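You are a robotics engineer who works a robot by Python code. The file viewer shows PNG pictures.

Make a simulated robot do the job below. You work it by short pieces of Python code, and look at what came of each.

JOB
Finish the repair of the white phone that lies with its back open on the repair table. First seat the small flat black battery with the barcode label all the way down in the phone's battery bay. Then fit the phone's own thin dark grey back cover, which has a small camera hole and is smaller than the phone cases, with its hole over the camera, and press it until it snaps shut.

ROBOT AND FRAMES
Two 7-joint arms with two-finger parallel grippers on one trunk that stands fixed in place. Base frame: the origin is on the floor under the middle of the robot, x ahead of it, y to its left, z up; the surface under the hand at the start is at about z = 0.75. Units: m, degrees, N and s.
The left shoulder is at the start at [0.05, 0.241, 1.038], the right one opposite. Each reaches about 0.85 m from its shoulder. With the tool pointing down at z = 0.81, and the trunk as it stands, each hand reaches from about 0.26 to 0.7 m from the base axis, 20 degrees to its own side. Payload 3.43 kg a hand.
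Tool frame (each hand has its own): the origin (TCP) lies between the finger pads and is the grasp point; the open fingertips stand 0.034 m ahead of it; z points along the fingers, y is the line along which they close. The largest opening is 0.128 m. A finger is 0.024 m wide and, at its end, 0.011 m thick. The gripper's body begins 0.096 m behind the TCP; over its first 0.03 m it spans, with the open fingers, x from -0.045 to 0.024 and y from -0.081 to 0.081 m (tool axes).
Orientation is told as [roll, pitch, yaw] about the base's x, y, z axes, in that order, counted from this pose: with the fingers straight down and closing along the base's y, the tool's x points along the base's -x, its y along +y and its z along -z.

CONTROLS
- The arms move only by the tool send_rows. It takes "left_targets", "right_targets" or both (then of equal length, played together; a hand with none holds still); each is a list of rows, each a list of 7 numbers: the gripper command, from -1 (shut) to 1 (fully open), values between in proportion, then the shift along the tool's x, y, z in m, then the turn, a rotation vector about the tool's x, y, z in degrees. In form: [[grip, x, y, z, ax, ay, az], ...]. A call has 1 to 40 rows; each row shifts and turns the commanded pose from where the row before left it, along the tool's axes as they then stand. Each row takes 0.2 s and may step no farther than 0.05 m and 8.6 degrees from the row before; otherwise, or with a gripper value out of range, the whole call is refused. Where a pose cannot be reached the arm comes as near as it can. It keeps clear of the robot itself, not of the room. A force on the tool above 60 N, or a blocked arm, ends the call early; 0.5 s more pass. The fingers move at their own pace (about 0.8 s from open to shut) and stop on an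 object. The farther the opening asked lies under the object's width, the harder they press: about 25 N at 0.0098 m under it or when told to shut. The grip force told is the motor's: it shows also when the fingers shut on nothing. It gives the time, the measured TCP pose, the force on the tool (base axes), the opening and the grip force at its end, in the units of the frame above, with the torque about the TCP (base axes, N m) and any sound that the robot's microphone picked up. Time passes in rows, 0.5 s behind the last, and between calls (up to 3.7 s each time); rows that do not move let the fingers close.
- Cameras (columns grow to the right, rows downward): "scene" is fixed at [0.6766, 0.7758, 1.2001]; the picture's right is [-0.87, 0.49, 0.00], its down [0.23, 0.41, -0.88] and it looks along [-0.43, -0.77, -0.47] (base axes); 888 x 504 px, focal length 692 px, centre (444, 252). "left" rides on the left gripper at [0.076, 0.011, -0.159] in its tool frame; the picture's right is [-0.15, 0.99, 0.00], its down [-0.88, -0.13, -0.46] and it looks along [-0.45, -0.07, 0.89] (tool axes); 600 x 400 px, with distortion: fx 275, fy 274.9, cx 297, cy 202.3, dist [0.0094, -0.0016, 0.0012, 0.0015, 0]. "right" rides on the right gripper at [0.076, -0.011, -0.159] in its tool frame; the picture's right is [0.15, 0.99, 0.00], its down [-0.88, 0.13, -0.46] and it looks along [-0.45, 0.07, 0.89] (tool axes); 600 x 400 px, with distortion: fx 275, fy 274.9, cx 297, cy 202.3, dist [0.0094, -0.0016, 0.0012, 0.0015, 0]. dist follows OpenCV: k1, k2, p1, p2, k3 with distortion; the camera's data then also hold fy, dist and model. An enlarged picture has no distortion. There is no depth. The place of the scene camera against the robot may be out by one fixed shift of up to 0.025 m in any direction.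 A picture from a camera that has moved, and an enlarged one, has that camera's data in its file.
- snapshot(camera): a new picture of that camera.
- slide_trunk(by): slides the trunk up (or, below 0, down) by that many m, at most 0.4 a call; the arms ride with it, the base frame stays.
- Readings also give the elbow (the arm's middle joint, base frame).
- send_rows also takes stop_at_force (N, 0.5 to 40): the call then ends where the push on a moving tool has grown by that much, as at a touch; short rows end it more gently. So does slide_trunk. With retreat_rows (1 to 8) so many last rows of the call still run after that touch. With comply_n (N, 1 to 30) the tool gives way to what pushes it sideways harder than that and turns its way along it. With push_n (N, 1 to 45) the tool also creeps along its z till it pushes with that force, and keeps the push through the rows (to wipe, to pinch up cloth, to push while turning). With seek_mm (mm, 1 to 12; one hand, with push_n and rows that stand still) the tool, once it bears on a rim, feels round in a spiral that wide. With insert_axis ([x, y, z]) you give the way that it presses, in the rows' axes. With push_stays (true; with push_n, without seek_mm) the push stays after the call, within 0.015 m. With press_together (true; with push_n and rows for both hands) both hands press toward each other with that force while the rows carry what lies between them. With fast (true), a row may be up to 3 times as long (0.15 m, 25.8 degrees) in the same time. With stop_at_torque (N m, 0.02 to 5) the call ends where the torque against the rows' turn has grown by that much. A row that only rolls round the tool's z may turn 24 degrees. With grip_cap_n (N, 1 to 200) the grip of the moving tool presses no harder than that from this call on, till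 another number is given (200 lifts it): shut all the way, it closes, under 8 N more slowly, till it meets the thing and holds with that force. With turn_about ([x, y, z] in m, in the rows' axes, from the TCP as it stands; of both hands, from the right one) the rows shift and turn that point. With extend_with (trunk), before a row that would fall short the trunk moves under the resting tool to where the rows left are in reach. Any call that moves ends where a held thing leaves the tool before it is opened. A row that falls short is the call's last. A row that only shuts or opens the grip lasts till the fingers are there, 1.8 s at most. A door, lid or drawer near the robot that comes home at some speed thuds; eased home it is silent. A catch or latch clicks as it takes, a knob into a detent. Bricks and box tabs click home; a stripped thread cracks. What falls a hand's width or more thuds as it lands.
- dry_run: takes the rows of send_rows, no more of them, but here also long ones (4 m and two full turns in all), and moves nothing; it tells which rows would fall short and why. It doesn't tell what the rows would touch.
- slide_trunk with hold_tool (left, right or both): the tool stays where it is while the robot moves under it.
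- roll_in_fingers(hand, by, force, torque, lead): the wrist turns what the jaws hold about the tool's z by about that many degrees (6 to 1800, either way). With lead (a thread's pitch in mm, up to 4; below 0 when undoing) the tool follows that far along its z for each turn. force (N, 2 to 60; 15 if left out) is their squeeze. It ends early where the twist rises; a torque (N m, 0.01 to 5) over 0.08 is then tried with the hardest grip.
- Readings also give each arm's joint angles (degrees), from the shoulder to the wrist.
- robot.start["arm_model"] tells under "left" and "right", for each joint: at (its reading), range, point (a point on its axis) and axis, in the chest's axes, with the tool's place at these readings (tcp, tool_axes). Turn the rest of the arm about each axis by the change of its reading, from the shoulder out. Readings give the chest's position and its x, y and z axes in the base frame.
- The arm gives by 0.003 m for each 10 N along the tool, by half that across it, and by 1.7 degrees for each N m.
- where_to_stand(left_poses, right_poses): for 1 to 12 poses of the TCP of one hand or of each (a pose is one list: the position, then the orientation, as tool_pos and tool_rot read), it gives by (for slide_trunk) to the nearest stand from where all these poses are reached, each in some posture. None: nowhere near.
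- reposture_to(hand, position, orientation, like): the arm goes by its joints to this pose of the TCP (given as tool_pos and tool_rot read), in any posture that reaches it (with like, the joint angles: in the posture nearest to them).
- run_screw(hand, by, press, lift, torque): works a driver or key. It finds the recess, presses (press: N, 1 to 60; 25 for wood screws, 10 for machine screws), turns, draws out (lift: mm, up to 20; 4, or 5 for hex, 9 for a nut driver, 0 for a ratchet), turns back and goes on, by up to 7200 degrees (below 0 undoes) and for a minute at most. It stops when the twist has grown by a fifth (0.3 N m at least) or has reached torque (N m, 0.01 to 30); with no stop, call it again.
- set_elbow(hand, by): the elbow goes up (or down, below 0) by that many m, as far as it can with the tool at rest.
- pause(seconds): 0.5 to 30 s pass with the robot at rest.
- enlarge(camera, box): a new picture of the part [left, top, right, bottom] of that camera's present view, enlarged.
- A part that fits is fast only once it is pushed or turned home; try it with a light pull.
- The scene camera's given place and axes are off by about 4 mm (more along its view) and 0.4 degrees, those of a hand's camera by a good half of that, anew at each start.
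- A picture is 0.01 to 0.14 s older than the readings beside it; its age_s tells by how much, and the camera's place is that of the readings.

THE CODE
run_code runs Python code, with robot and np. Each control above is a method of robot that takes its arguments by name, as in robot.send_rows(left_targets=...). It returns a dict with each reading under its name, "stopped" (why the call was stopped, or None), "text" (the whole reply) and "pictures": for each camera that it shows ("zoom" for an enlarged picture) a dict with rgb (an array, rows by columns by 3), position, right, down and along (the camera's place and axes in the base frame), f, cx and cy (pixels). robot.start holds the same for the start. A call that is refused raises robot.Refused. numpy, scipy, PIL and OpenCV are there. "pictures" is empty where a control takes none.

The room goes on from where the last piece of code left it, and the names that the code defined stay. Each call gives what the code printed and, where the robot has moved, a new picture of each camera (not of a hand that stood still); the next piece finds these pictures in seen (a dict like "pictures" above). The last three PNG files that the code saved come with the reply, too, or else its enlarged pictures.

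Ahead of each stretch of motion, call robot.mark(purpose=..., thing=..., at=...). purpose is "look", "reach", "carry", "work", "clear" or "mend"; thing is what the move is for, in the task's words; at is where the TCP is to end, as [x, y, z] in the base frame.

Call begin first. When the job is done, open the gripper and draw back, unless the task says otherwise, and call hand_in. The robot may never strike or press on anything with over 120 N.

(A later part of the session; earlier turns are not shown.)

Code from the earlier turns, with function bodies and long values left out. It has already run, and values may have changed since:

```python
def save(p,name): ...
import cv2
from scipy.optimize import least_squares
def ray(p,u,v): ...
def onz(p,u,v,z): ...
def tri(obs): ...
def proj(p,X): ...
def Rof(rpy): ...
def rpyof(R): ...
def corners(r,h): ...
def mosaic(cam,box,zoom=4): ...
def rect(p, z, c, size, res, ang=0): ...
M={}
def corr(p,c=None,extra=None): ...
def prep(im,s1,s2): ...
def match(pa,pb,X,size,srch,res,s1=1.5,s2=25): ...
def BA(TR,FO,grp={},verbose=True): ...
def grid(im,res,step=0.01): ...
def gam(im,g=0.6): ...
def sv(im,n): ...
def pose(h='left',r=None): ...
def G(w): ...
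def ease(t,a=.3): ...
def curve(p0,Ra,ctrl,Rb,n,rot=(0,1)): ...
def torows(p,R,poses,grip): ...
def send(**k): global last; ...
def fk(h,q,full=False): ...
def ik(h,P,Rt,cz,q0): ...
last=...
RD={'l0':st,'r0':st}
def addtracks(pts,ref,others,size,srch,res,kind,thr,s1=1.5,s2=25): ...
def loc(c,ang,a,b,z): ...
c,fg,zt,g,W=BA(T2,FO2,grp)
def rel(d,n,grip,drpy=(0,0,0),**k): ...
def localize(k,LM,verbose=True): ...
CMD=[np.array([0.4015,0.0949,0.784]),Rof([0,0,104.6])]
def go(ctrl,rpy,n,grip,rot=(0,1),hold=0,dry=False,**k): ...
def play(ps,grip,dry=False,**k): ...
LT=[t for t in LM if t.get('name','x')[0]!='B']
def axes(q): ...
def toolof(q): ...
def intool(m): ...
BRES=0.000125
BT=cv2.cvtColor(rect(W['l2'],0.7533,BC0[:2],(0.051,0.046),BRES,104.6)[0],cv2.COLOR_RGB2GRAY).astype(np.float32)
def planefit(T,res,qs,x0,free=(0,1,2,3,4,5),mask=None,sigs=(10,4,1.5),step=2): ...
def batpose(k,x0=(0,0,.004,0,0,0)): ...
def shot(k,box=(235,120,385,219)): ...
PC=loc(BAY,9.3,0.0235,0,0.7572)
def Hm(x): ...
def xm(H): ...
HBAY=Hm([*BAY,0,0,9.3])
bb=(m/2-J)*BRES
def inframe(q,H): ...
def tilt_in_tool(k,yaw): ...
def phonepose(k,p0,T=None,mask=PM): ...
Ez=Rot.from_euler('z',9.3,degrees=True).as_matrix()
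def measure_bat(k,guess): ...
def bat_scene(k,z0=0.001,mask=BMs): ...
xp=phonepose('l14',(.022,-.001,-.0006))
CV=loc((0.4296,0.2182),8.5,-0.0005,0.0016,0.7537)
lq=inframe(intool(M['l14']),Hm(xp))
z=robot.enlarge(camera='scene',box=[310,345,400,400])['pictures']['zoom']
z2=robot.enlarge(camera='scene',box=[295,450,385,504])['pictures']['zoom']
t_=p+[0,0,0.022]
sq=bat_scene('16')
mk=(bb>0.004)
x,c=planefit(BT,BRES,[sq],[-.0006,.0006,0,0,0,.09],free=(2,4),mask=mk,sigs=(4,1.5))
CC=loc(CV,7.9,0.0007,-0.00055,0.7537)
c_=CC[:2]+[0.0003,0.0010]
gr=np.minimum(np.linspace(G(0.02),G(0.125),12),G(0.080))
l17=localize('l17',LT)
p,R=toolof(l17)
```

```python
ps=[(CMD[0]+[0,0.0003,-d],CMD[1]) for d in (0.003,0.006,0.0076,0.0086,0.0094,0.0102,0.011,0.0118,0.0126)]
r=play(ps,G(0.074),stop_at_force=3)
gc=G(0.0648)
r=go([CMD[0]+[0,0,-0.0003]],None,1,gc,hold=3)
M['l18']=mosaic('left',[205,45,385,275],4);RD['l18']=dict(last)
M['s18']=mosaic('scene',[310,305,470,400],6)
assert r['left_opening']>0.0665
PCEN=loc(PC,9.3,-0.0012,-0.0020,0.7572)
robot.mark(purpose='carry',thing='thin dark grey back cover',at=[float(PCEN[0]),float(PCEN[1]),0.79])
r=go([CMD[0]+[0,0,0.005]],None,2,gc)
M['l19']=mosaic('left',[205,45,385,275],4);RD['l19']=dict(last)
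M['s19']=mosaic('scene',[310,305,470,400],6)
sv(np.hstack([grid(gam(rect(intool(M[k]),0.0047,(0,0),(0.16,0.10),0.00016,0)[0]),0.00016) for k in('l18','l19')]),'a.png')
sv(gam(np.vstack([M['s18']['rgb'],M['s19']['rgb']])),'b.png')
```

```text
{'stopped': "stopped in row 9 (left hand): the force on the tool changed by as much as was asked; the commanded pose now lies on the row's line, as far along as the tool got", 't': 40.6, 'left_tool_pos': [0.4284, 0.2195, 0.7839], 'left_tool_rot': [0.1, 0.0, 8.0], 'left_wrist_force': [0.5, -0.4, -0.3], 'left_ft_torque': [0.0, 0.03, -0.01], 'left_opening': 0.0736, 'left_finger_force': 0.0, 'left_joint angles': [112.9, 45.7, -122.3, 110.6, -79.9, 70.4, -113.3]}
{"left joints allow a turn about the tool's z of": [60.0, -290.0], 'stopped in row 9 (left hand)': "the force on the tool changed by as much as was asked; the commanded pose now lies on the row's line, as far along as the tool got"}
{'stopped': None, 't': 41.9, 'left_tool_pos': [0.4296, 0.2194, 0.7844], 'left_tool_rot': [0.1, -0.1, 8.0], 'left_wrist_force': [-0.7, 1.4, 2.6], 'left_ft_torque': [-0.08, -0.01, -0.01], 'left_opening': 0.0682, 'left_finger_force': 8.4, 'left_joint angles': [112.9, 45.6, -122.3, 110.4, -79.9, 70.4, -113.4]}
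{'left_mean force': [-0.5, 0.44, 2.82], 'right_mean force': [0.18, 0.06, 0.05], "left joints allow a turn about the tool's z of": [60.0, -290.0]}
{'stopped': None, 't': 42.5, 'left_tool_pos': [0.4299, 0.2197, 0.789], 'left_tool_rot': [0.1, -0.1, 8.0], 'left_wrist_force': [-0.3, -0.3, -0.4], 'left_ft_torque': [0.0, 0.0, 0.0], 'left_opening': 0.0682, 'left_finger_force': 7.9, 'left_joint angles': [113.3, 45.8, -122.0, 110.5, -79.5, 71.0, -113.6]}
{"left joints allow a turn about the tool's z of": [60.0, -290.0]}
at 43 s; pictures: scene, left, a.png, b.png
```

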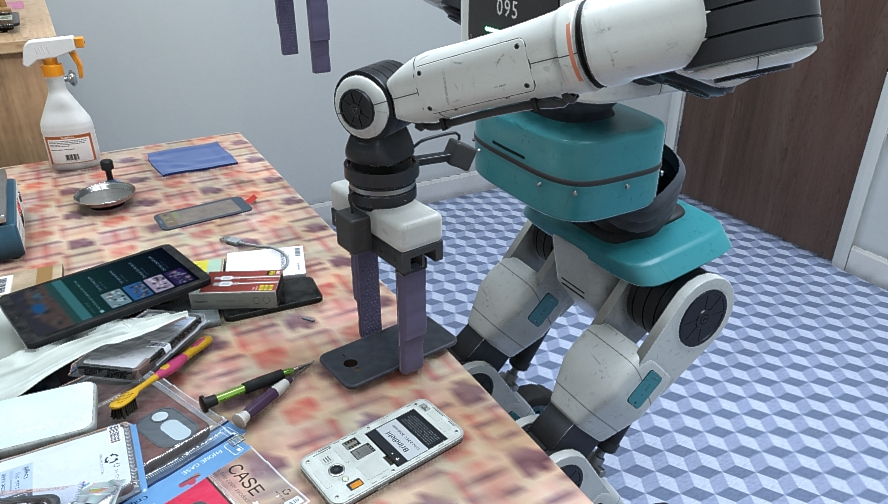

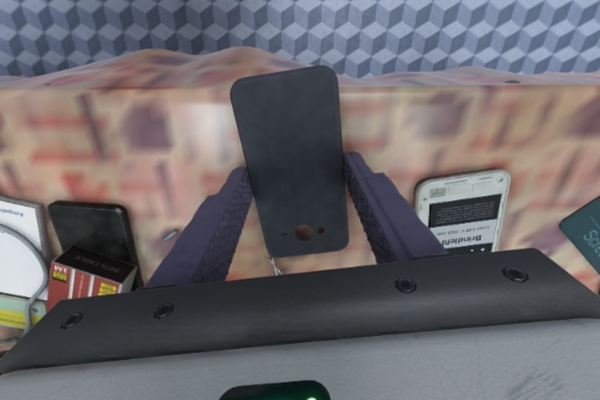

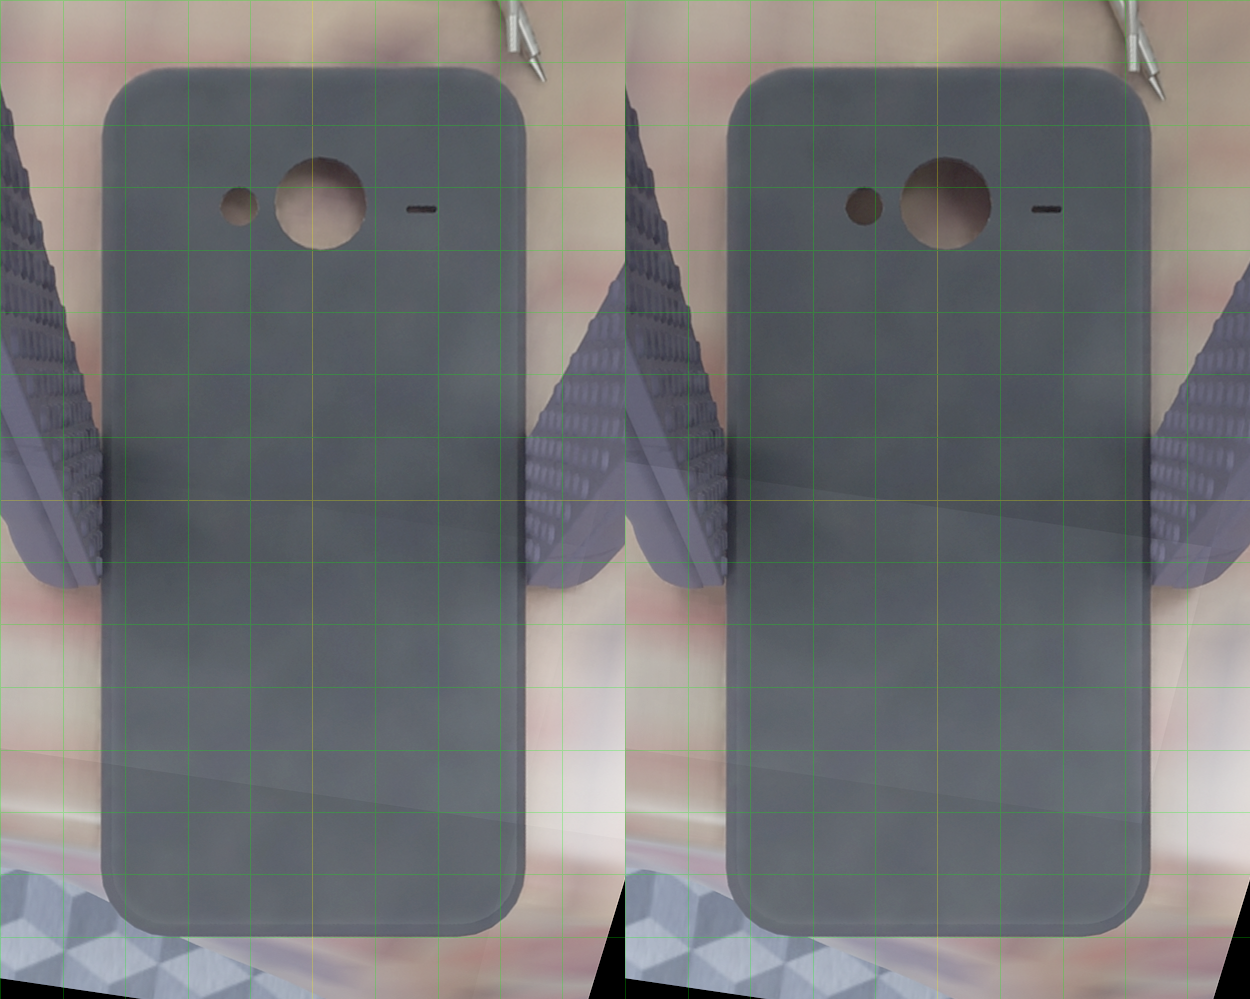

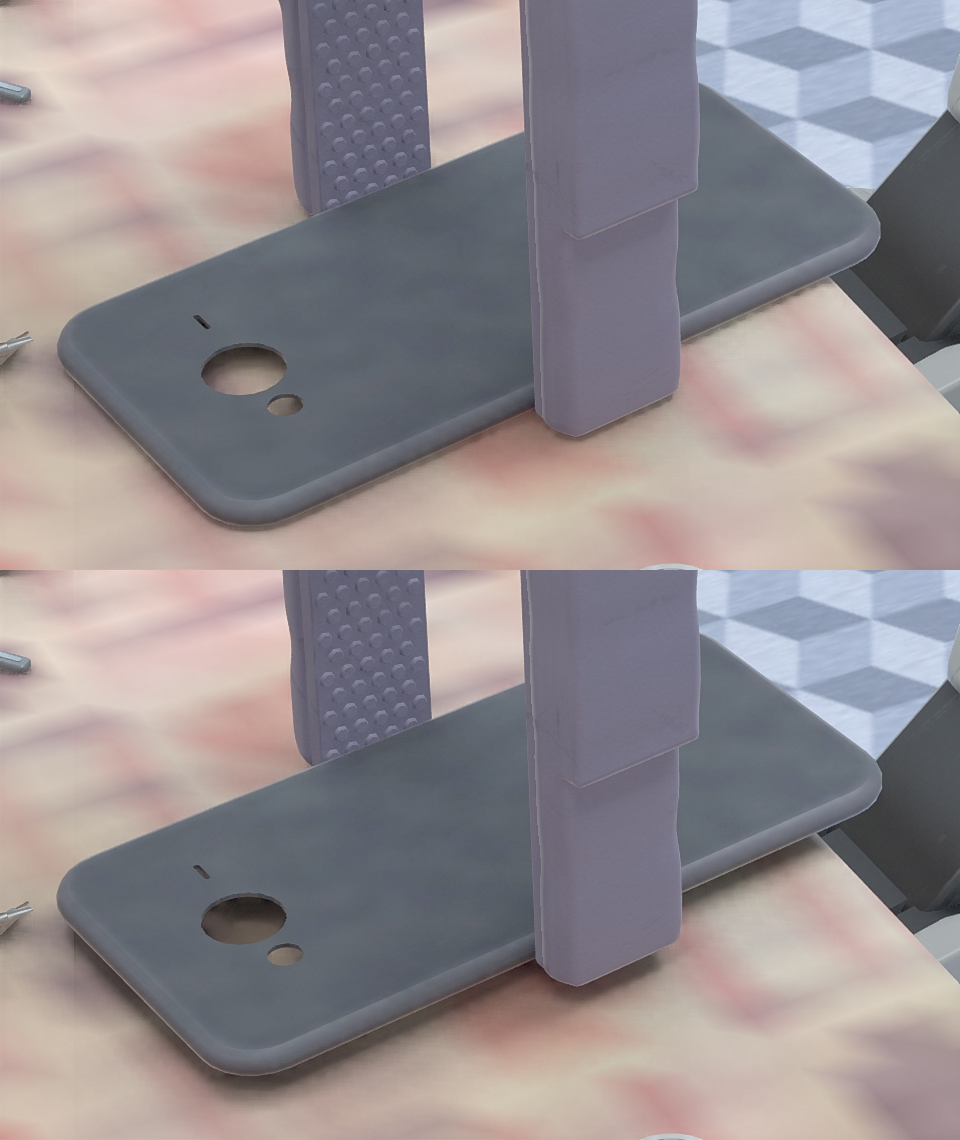

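```python
TCV=loc(PCEN,9.3,-0.00015,0.00025+0.001,0.7945)
p=CMD[0].copy()
r=go([p+[0,0.003,0.035],[0.46,0.33,0.825],[TCV[0],TCV[1],0.825],[TCV[0],TCV[1],0.806],TCV],[0,0.2,9.3],16,gc,dry=True)
def shots(k):
    M['l'+k]=mosaic('left',[205,45,385,275],5);RD['l'+k]=dict(last)
    M['s'+k]=mosaic('scene',[285,370,485,504],6)
    sv(gam(M['s'+k]['rgb'],.7),'a.png');sv(gam(M['l'+k]['rgb'],.7),'b.png')
shots('20')
M['l20w']=mosaic('left',[0,0,600,275],3)
```

```text
every row is in reach
{'stopped': None, 't': 46.0, 'left_tool_pos': [0.4984, 0.3515, 0.7928], 'left_tool_rot': [0.0, -0.1, 8.9], 'left_wrist_force': [-0.8, 0.2, 0.2], 'left_ft_torque': [-0.05, 0.02, 0.0], 'left_opening': 0.0682, 'left_finger_force': 8.6, 'left_joint angles': [111.3, 54.0, -122.4, 89.5, -77.2, 75.6, -140.6]}
{"left joints allow a turn about the tool's z of": [30.0, -310.0]}
at 46 s; pictures: scene, left, a.png, b.png
```

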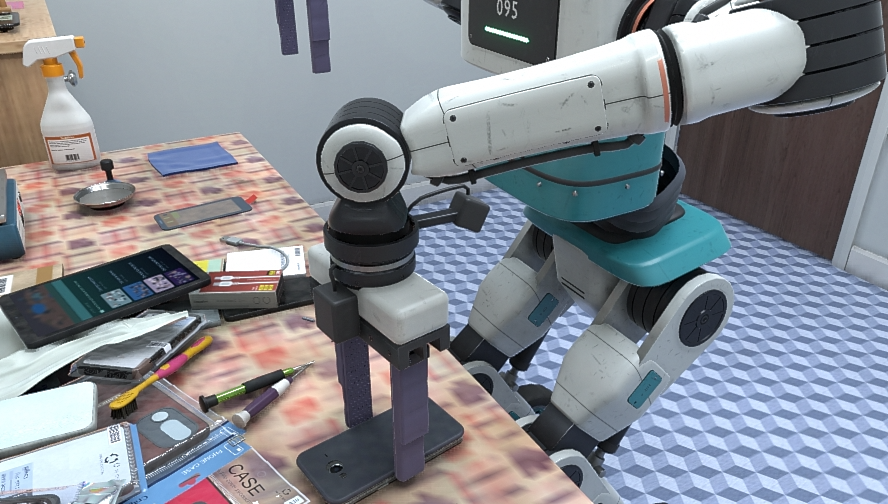

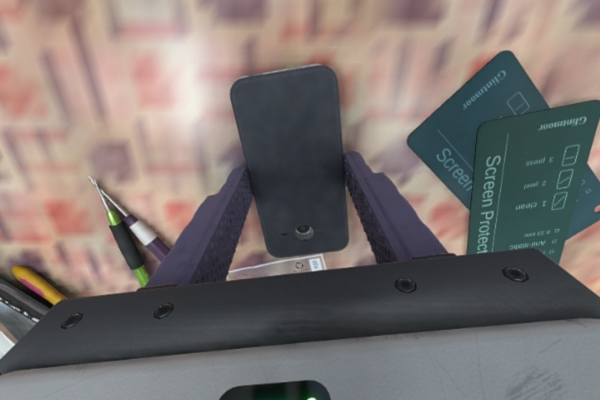

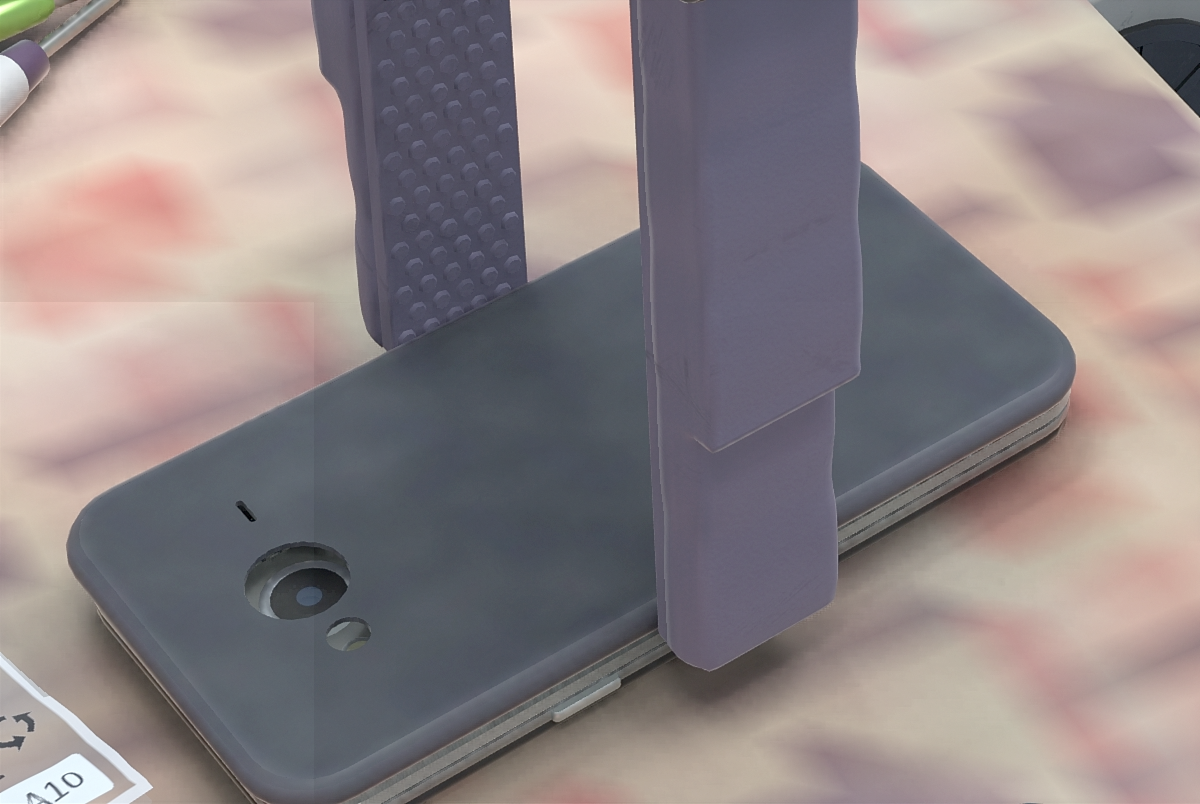

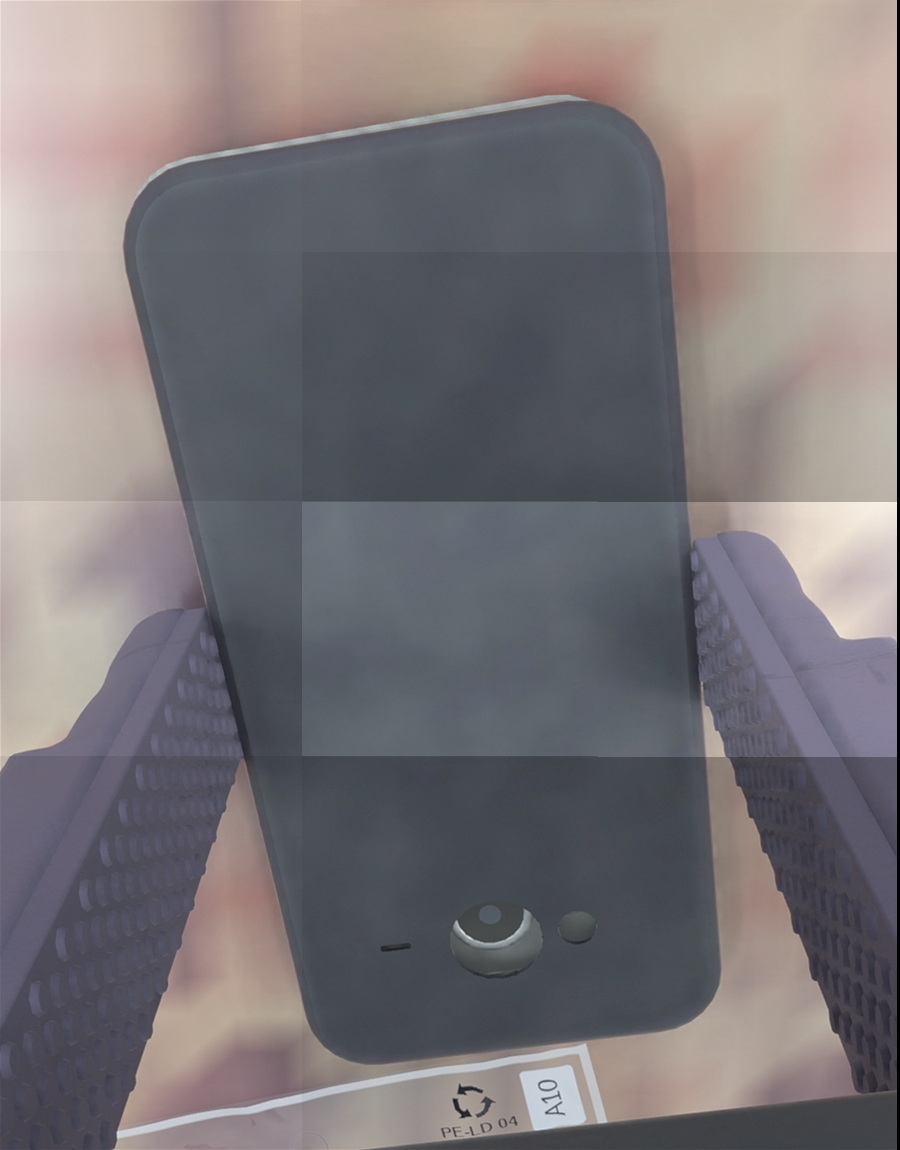

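```python
HPH=Hm([*PCEN,0,0,9.3])
LENS=(np.linalg.inv(HPH)@HBAY@[0.0697,-0.0029,0.0013,1])[:3];print('lens',LENS)
def darkc(m,uv,r=22):
    u,v=int(uv[0]),int(uv[1]);a=m['rgb'][v-r:v+r+1,u-r:u+r+1].astype(float).mean(-1);w=np.clip(np.median(a)*.75-a,0,None)
    I,J=np.mgrid[-r:r+1,-r:r+1];return np.array([u+(w*J).sum()/w.sum(),v+(w*I).sum()/w.sum()])
def coverfit(k,lens_uv,slot_uv,yaw):
    lt=intool(M['l'+k]);sq=inframe(corr(M['s'+k]),HPH)
    sl=onz(lt,*darkc(M['l'+k],(396,946)),0.0045);su=darkc(M['s'+k],slot_uv)
    t=-tilt_in_tool('l'+k,9.3)
    def f(p):
        H=Hm([*p,t[0],t[1],yaw])
        return np.concatenate([proj(lt,(np.linalg.inv(H)@[*LENS,1])[:3])[0]-lens_uv,proj(sq,(H@[*sl,1])[:3])[0]-su])
    s=least_squares(f,[0,0,.002],x_scale=1e-3);H=Hm([*s.x,t[0],t[1],yaw])
    print('tips',s.x*1e3,t,s.fun,'slot',sl*1e3,'hole-lens',((H@[.0475,-.0013,.0047,1])[:3]-LENS)*1e3);return H
H=coverfit('20',(490,914),(246,511),-0.3)
def edge(q,z,b0,a_list,half=.002,res=.00005):
    out=[]
    for a in a_list:
        im=rect(q,z,(a,b0),(.004,2*half),res,0)[0].astype(float).mean(0);gd=np.linalg.norm(np.gradient(cv2.GaussianBlur(im,(1,0),sigmaX=.1,sigmaY=2),axis=0),axis=1)
        out.append(b0+(len(gd)/2-gd.argmax())*res)
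    c=np.polyfit(a_list,out,1);return round(np.degrees(c[0]),2),round(c[1]*1e3,2),(np.array(out)*1e3).round(1)
sq=inframe(corr(M['s20']),HPH);s0q=inframe(corr(M['s0']),HPH)
print('cover far',edge(sq,.0055,-.033,[-.04,-.035,-.03,-.02,.02,.03,.04,.05,.055]))
print('phone far',edge(s0q,0,-.0325,[-.05,-.04,-.03,-.02,.02,.03,.04,.05,.055],half=.0007))
print('bay left',edge(s0q,0,.028,[-.045,-.04,-.03,-.02,-.01,0],half=.0007))
print('bay right',edge(s0q,0,-.0237,[-.045,-.04,-.03,-.02,-.01,0],half=.0007))
print('cover in tool',edge(intool(M['l19']),.002,.034,[-.055,-.05,-.04,-.03,-.02,.02,.03,.04,.05,.055]),edge(intool(M['l19']),.002,-.034,[-.055,-.05,-.04,-.03,-.02,.02,.03,.04,.05,.055]))
```

```text
lens [ 0.0474 -0.0009  0.0013]
tips [1.6068 1.3242 1.5167] [ 0.0639 -0.0396 -0.4095] [-0.5947  0.7649 -0.7558 -0.3883] slot [ 46.7613 -17.4965   4.5   ] hole-lens [1.6961 0.6703 4.948 ]
cover far (np.float64(-0.19), np.float64(-32.6), array([-32.1, -33.6, -32.2, -32.2, -32.5, -32.6, -32.8, -32.8, -33. ]))
phone far (np.float64(-0.01), np.float64(-32.23), array([-32.2, -32.2, -32.2, -32.2, -32.2, -32.2, -32.2, -32.2, -32.2]))
bay left (np.float64(0.15), np.float64(28.25), array([28.1, 28.2, 28.2, 28.2, 28.2, 28.2]))
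bay right (np.float64(-0.07), np.float64(-23.95), array([-23.9, -23.9, -23.9, -23.9, -24. , -24. ]))
cover in tool (np.float64(-0.11), np.float64(34.16), array([34.3, 34.2, 34.2, 34.2, 34.2, 34.1, 34.1, 34.1, 34.1, 34.1])) (np.float64(-0.05), np.float64(-34.75), array([-34.7, -34.7, -34.7, -34.8, -34.8, -34.8, -34.8, -34.8, -34.8, -34.8]))
at 46 s; pictures: none, as the robot has not moved
```

```python
r=go([CMD[0]+Ez@[-0.0014,-0.0009,-0.0007]],[0,0.2,9.7],3,gc,stop_at_force=3)
shots('21')
def findlens(k):
    im=M['l'+k]['rgb'];T=cv2.cvtColor(M['l20']['rgb'][906:927,474:507],cv2.COLOR_RGB2GRAY)
    C=cv2.matchTemplate(cv2.cvtColor(im[890:975,445:545],cv2.COLOR_RGB2GRAY),T,cv2.TM_CCOEFF_NORMED);i,j=np.unravel_index(C.argmax(),C.shape)
    T=M['s20']['rgb'][491:532,226:267];C2=cv2.matchTemplate(M['s'+k]['rgb'][460:590,190:320],T,cv2.TM_CCOEFF_NORMED);a,b=np.unravel_index(C2.argmax(),C2.shape)
    print(C.max(),C2.max());return (445+j+16,890+i+8),(190+b+20,460+a+20)
lu,su=findlens('21');print(lu,su)
H=coverfit('21',lu,su,last['left_tool_rot'][2]-9.3)
sq=inframe(corr(M['s21']),HPH)
print('cover far',edge(sq,H[2,3]+.004,-.0335,[-.04,-.035,-.03,-.02,.02,.03,.04,.05,.055],half=.0012))
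```

```text
{'stopped': None, 't': 46.8, 'left_tool_pos': [0.4969, 0.3488, 0.7935], 'left_tool_rot': [0.1, 0.0, 9.5], 'left_wrist_force': [-0.3, 0.5, -0.3], 'left_ft_torque': [0.04, 0.03, -0.01], 'left_opening': 0.0682, 'left_finger_force': 8.7, 'left_joint angles': [111.4, 54.0, -122.4, 89.9, -77.3, 75.6, -139.8]}
{"left joints allow a turn about the tool's z of": [30.0, -310.0]}
0.97654253 0.9808009
(np.int64(497), np.int64(920)) (np.int64(249), np.int64(505))
tips [ 0.4268 -0.0363  1.3313] [0.1144 0.0556 0.192 ] [-0.7462  0.9502 -0.9459 -0.4806] slot [ 46.7414 -17.5646   4.5   ] hole-lens [ 0.5357 -0.2799  4.6826]
cover far (np.float64(-0.06), np.float64(-33.59), array([-33.3, -33.7, -33.6, -33.7, -33.6, -33.6, -33.6, -33.7, -33.7]))
at 47 s; pictures: scene, a.png, b.png
```

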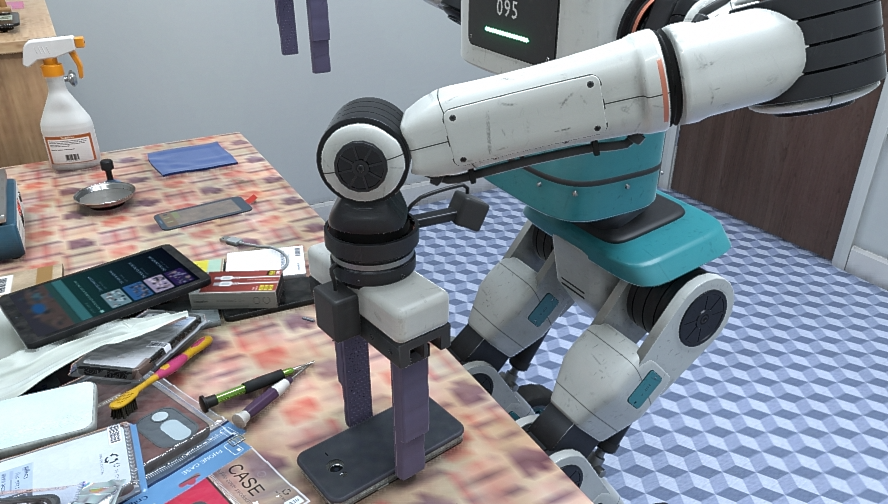

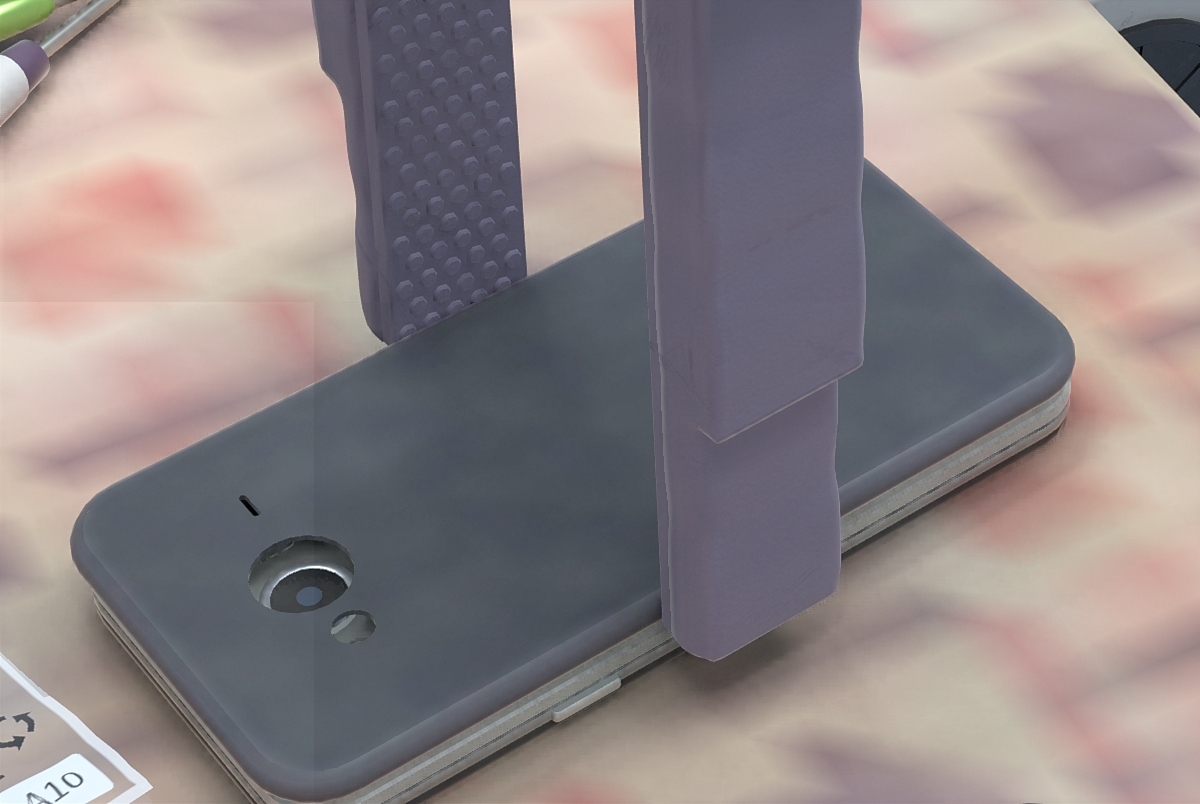

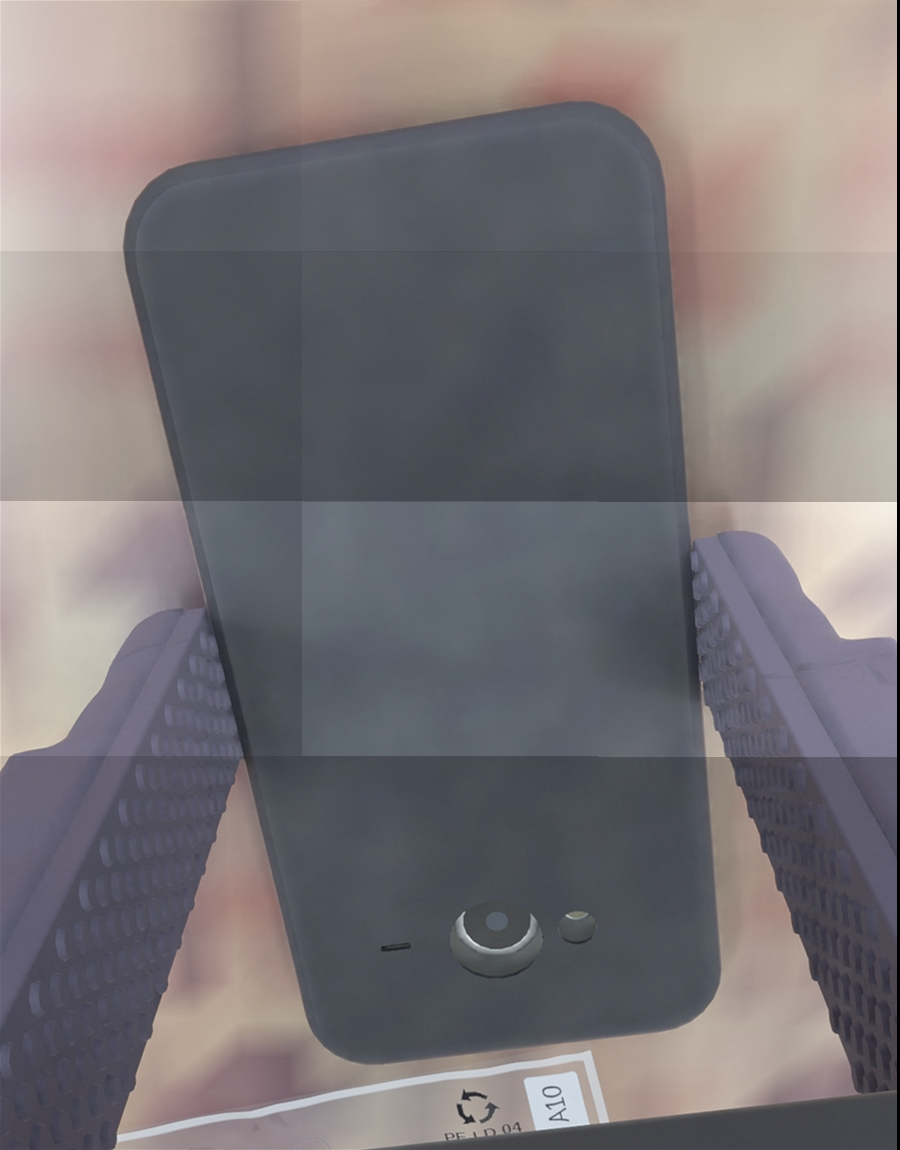

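```python
q=CMD[0]+Ez@[-0.0003,0.00025,0]
ps=[(q+[0,0,-d],CMD[1]) for d in np.arange(0.0007,0.0065,0.0007)]
r=play(ps,gc,stop_at_force=3)
shots('22')
lu,su=findlens('22');print(lu,su)
H=coverfit('22',lu,su,last['left_tool_rot'][2]-9.3)
sq=inframe(corr(M['s22']),HPH)
print('cover far',edge(sq,H[2,3]+.004,-.0335,[-.04,-.035,-.03,-.02,.02,.03,.04,.05,.055],half=.0012))
```

```text
{'stopped': "stopped in row 9 (left hand): the force on the tool changed by as much as was asked; the commanded pose now lies on the row's line, as far along as the tool got", 't': 49.2, 'left_tool_pos': [0.4955, 0.3493, 0.7896], 'left_tool_rot': [0.1, 0.1, 9.4], 'left_wrist_force': [-0.5, 0.3, 0.4], 'left_ft_torque': [0.01, 0.01, -0.01], 'left_opening': 0.0682, 'left_finger_force': 8.2, 'left_joint angles': [110.9, 54.1, -122.4, 90.2, -77.6, 75.1, -139.5]}
{"left joints allow a turn about the tool's z of": [30.0, -310.0], 'heard': 'snap', 'stopped in row 9 (left hand)': "the force on the tool changed by as much as was asked; the commanded pose now lies on the row's line, as far along as the tool got"}
0.9739873 0.18891054
(np.int64(496), np.int64(940)) (np.int64(219), np.int64(487))
code44:6: RuntimeWarning: invalid value encountered in scalar divide
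  I,J=np.mgrid[-r:r+1,-r:r+1];return np.array([u+(w*J).sum()/w.sum(),v+(w*I).sum()/w.sum()])
Traceback (most recent call last):
  File "code46", line 7, in <module>
    H=coverfit('22',lu,su,last['left_tool_rot'][2]-9.3)
  File "code44", line 14, in coverfit
    s=least_squares(f,[0,0,.002],x_scale=1e-3);H=Hm([*s.x,t[0],t[1],yaw])
ValueError: Residuals are not finite in the initial point.
at 49 s; pictures: scene, left, a.png, b.png
```

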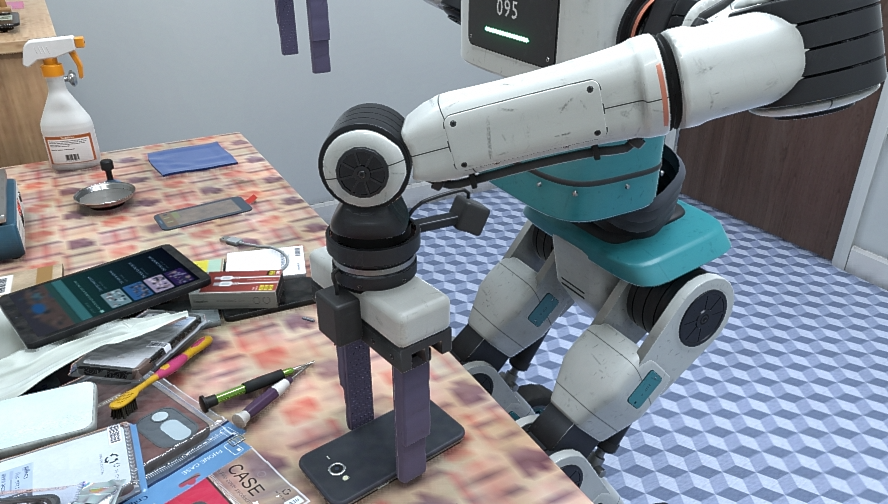

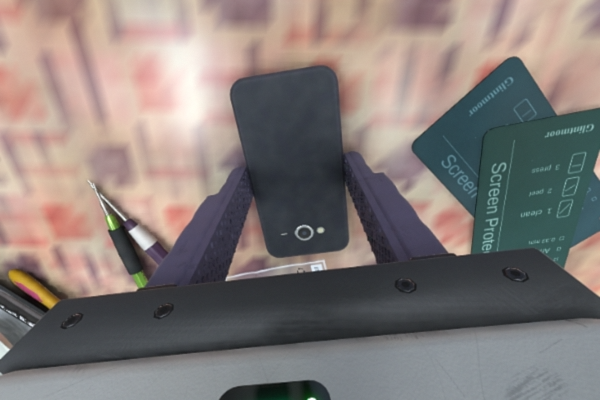

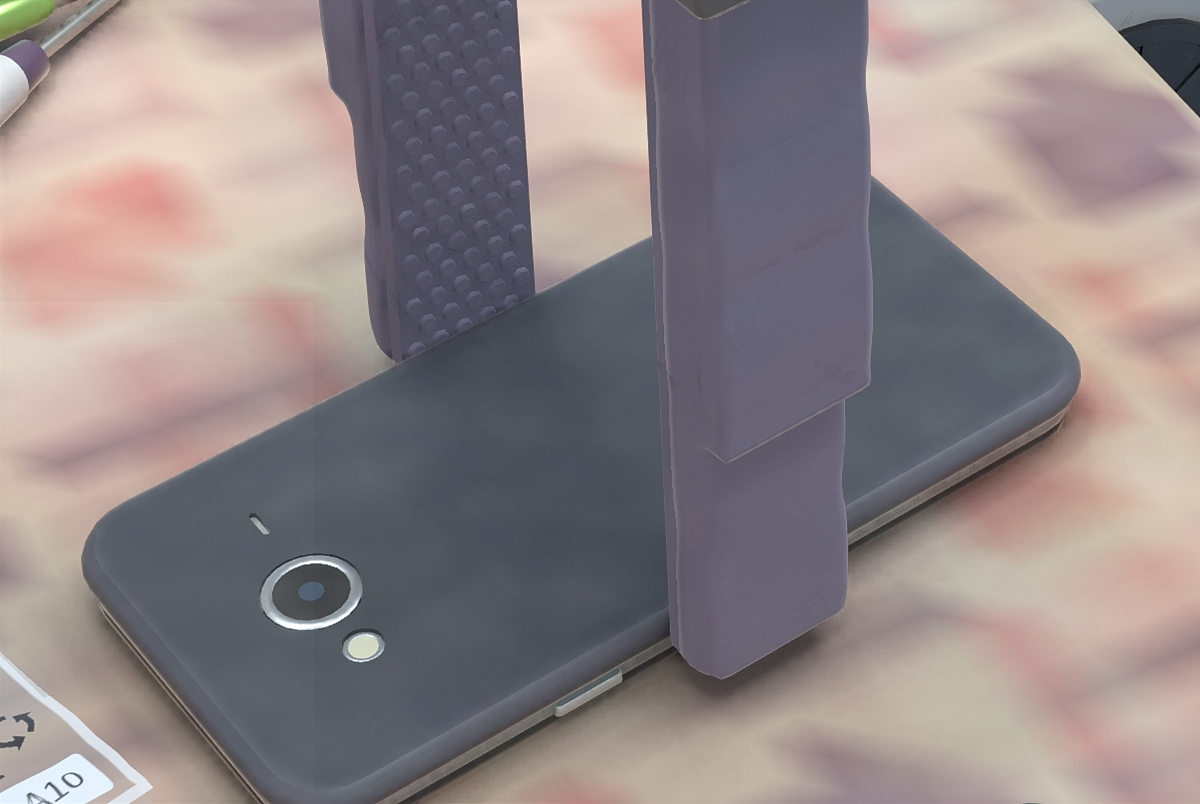

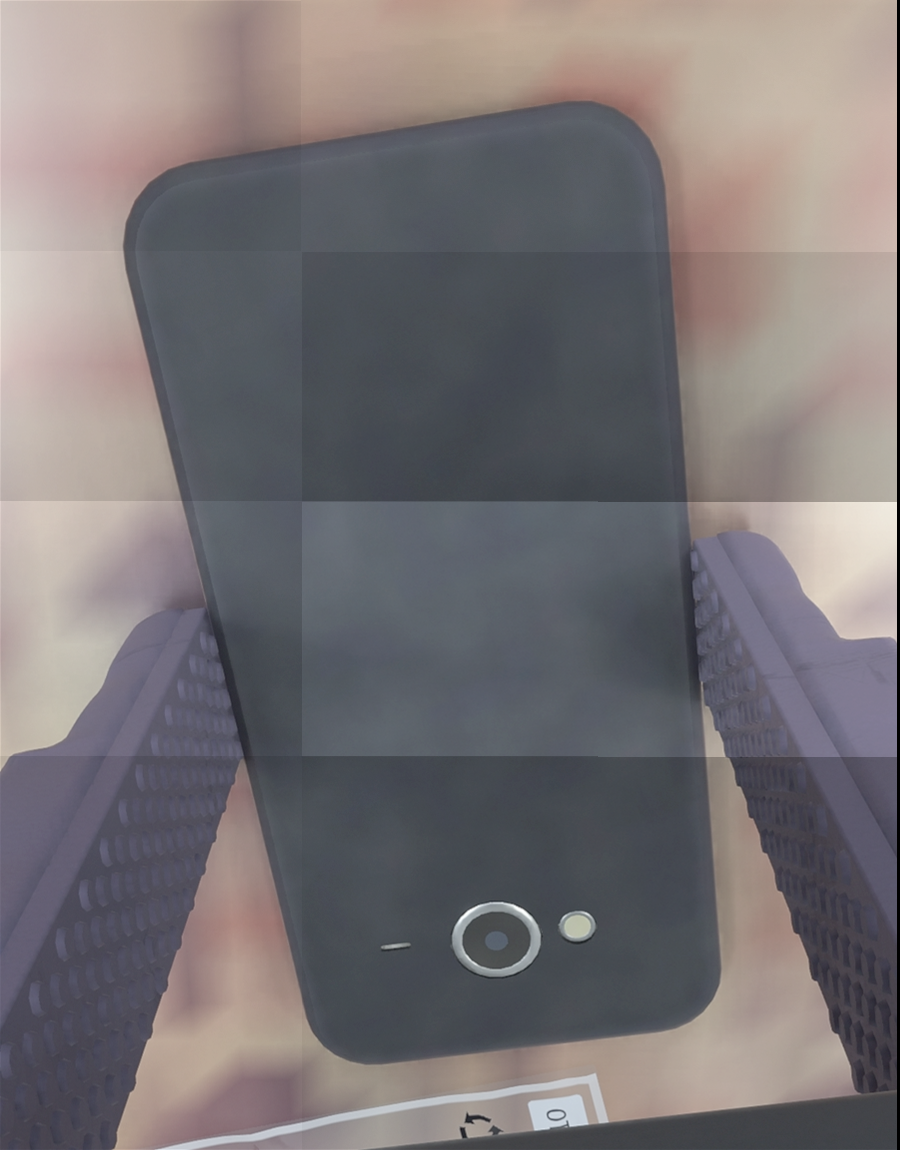

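```python
def crop(k,b,s=3): return cv2.resize(gam(M[k]['rgb'][b[1]:b[3],b[0]:b[2]]),None,fx=s,fy=s,interpolation=cv2.INTER_CUBIC)
sv(np.vstack([np.hstack([crop(k,(830,330,1100,560)) for k in('s21','s22')]),np.hstack([crop(k,(380,620,650,804)) for k in('s21','s22')])]),'a.png')
def side(k,b=.0335):
    sq=inframe(corr(M[k]),HPH);res=.0001;I,J=np.mgrid[0:200,0:1500]
    X=np.stack([(750-J)*res,b+0*I,.007-I*res],-1);uv=proj(sq,X.reshape(-1,3)).reshape(200,1500,2).astype(np.float32)
    return cv2.resize(gam(cv2.remap(M[k]['rgb'],uv[...,0],uv[...,1],cv2.INTER_CUBIC)),None,fx=1,fy=2)
sv(np.vstack([side(k) for k in('s16','s21','s22')]),'b.png')
```

```text
at 49 s; pictures: a.png, b.png
```

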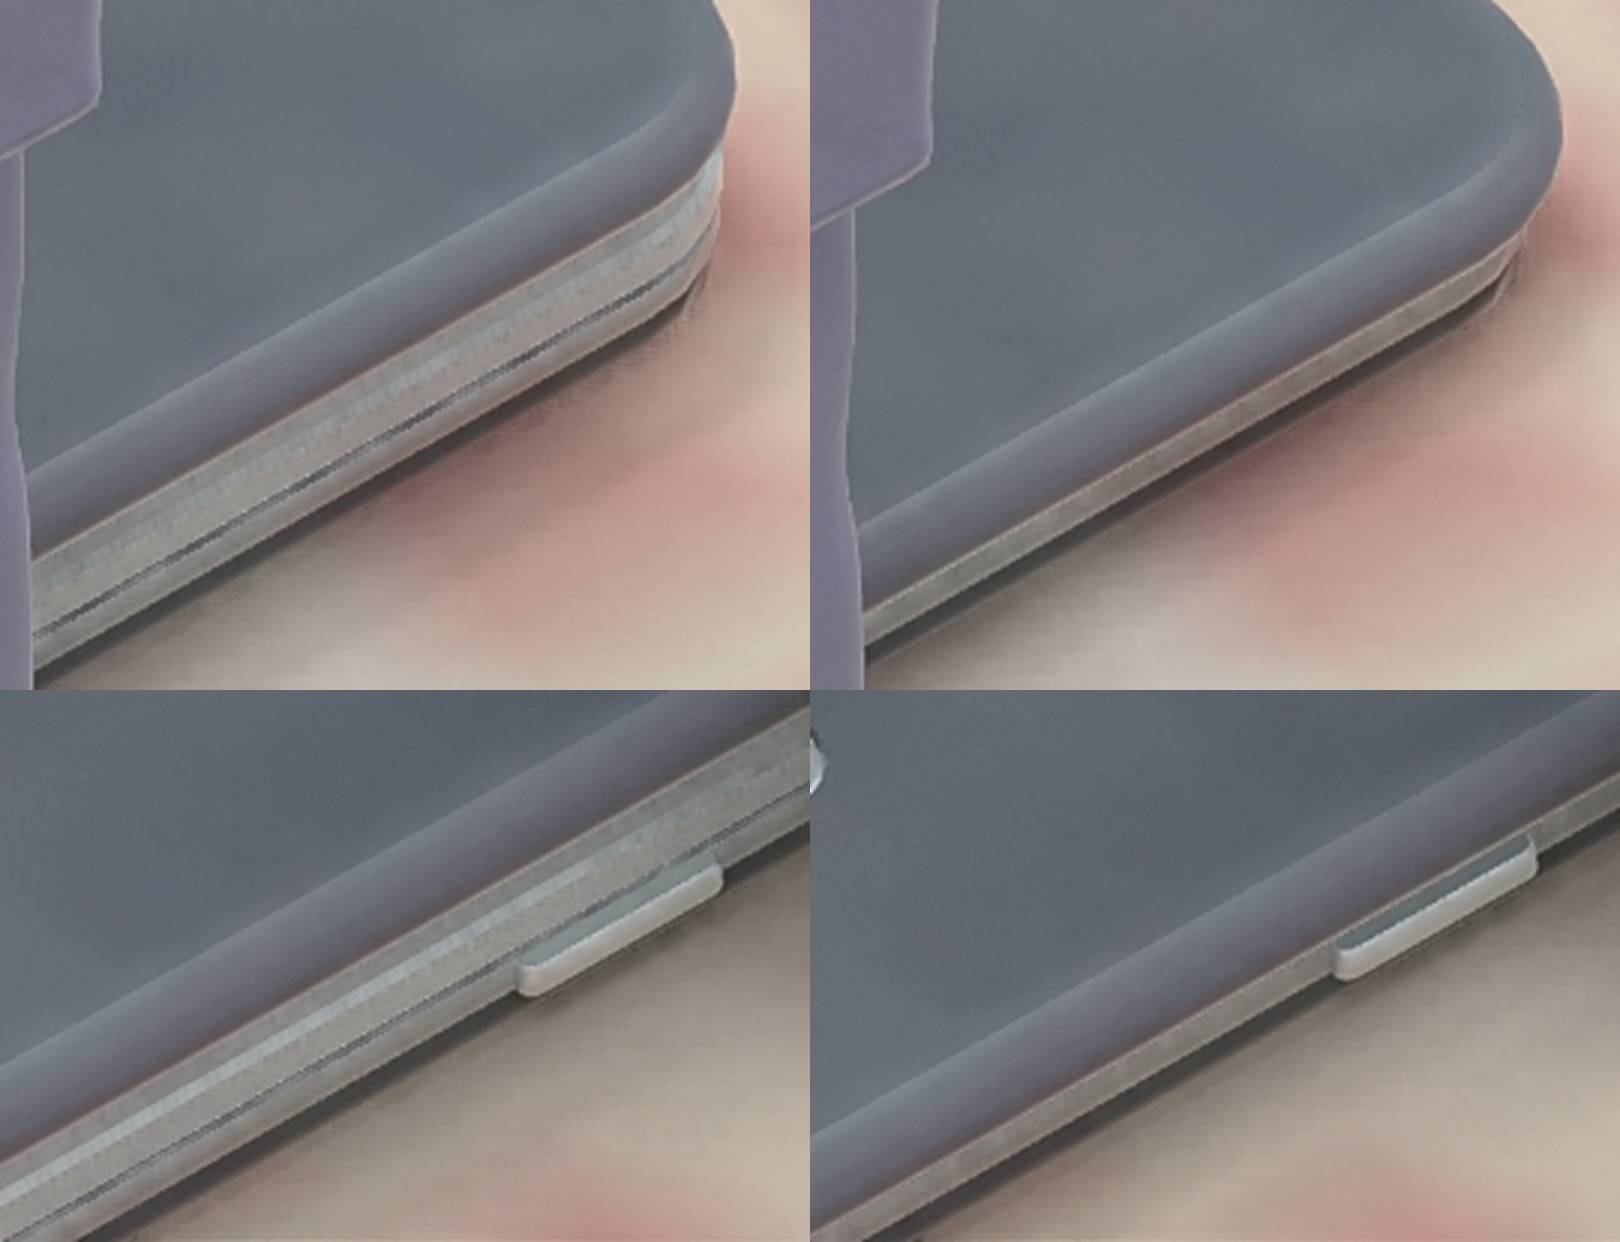

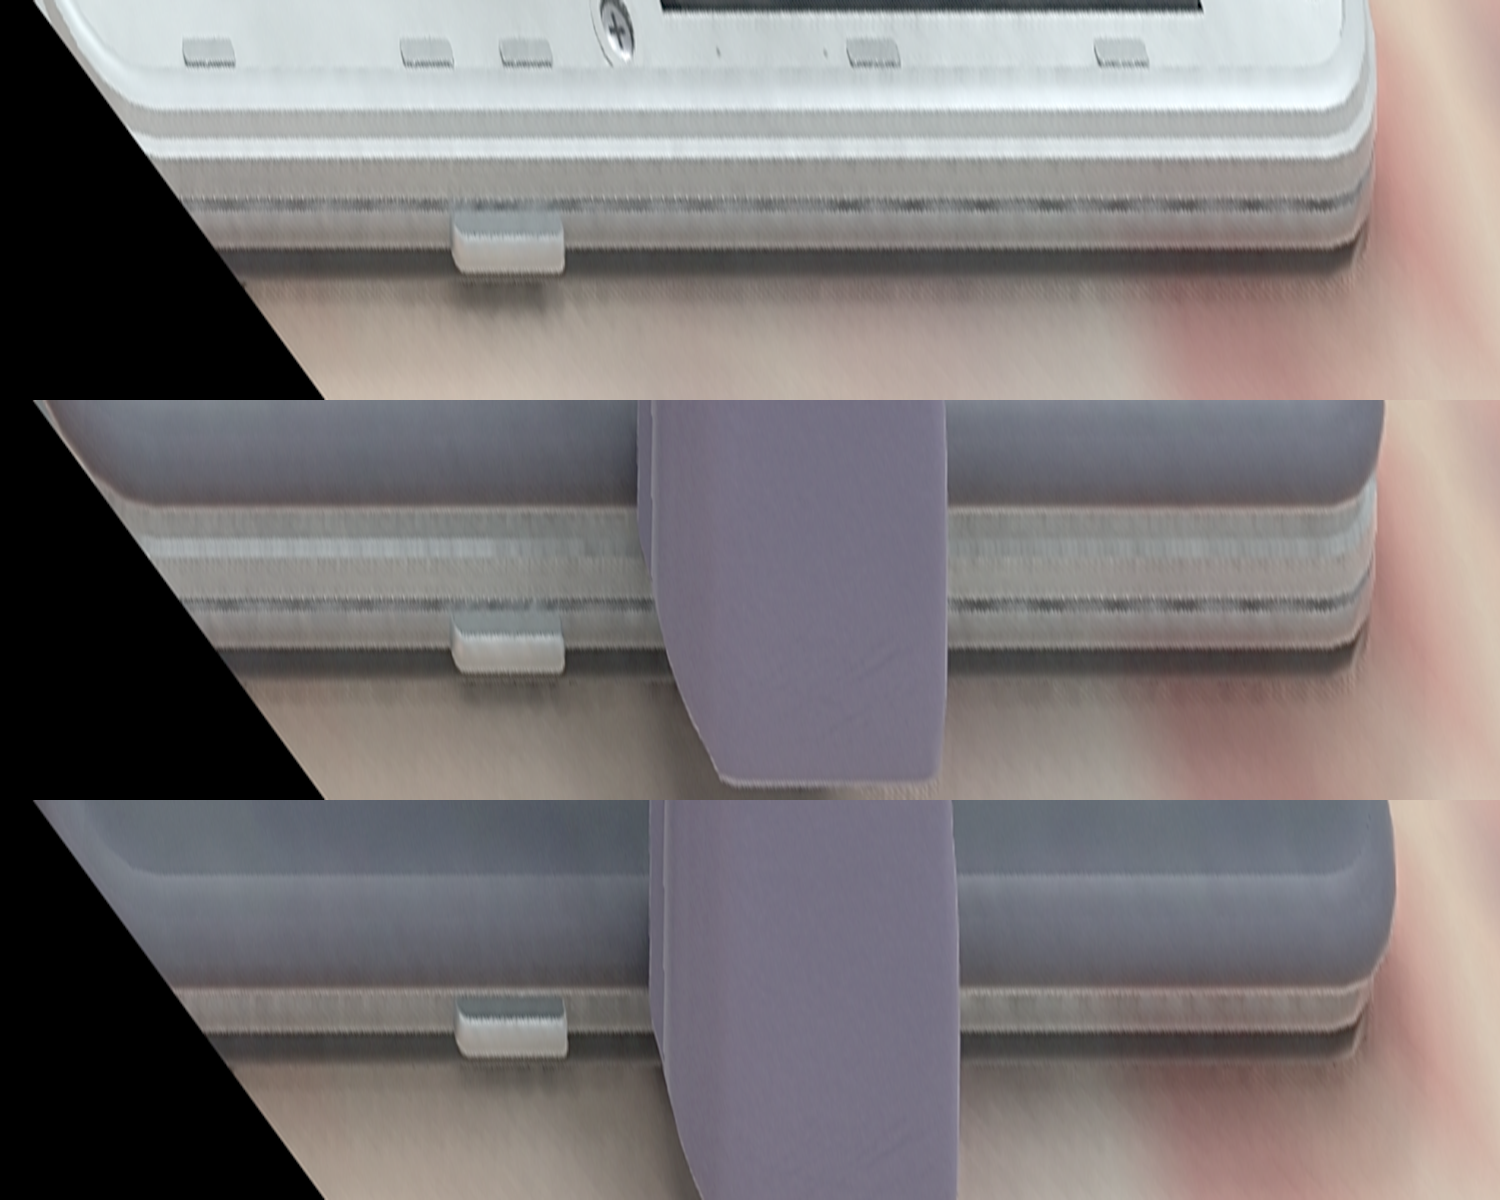

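```python
p=CMD[0].copy()
robot.mark(purpose='work',thing='thin dark grey back cover',at=(p+[0,0,-0.001]).tolist())
ps=[(p+[0,0,-d],CMD[1]) for d in np.arange(0.0012,0.0065,0.0012)]
r=play(ps,gc,stop_at_force=14)
shots('23')
sv(np.vstack([side(k) for k in('s21','s22','s23')]),'c.png')
sv(np.hstack([crop(k,(430,880,610,1000),4) for k in('l22','l23')]),'b.png')
```

```text
{'stopped': None, 't': 50.5, 'left_tool_pos': [0.4955, 0.3497, 0.7871], 'left_tool_rot': [0.1, -0.1, 9.5], 'left_wrist_force': [-1.1, 0.5, 8.7], 'left_ft_torque': [0.06, 0.05, -0.03], 'left_opening': 0.068, 'left_finger_force': 9.5, 'left_joint angles': [110.7, 54.1, -122.4, 90.2, -77.8, 74.9, -139.4]}
{"left joints allow a turn about the tool's z of": [30.0, -310.0]}
at 51 s; pictures: scene, a.png, c.png, b.png
```

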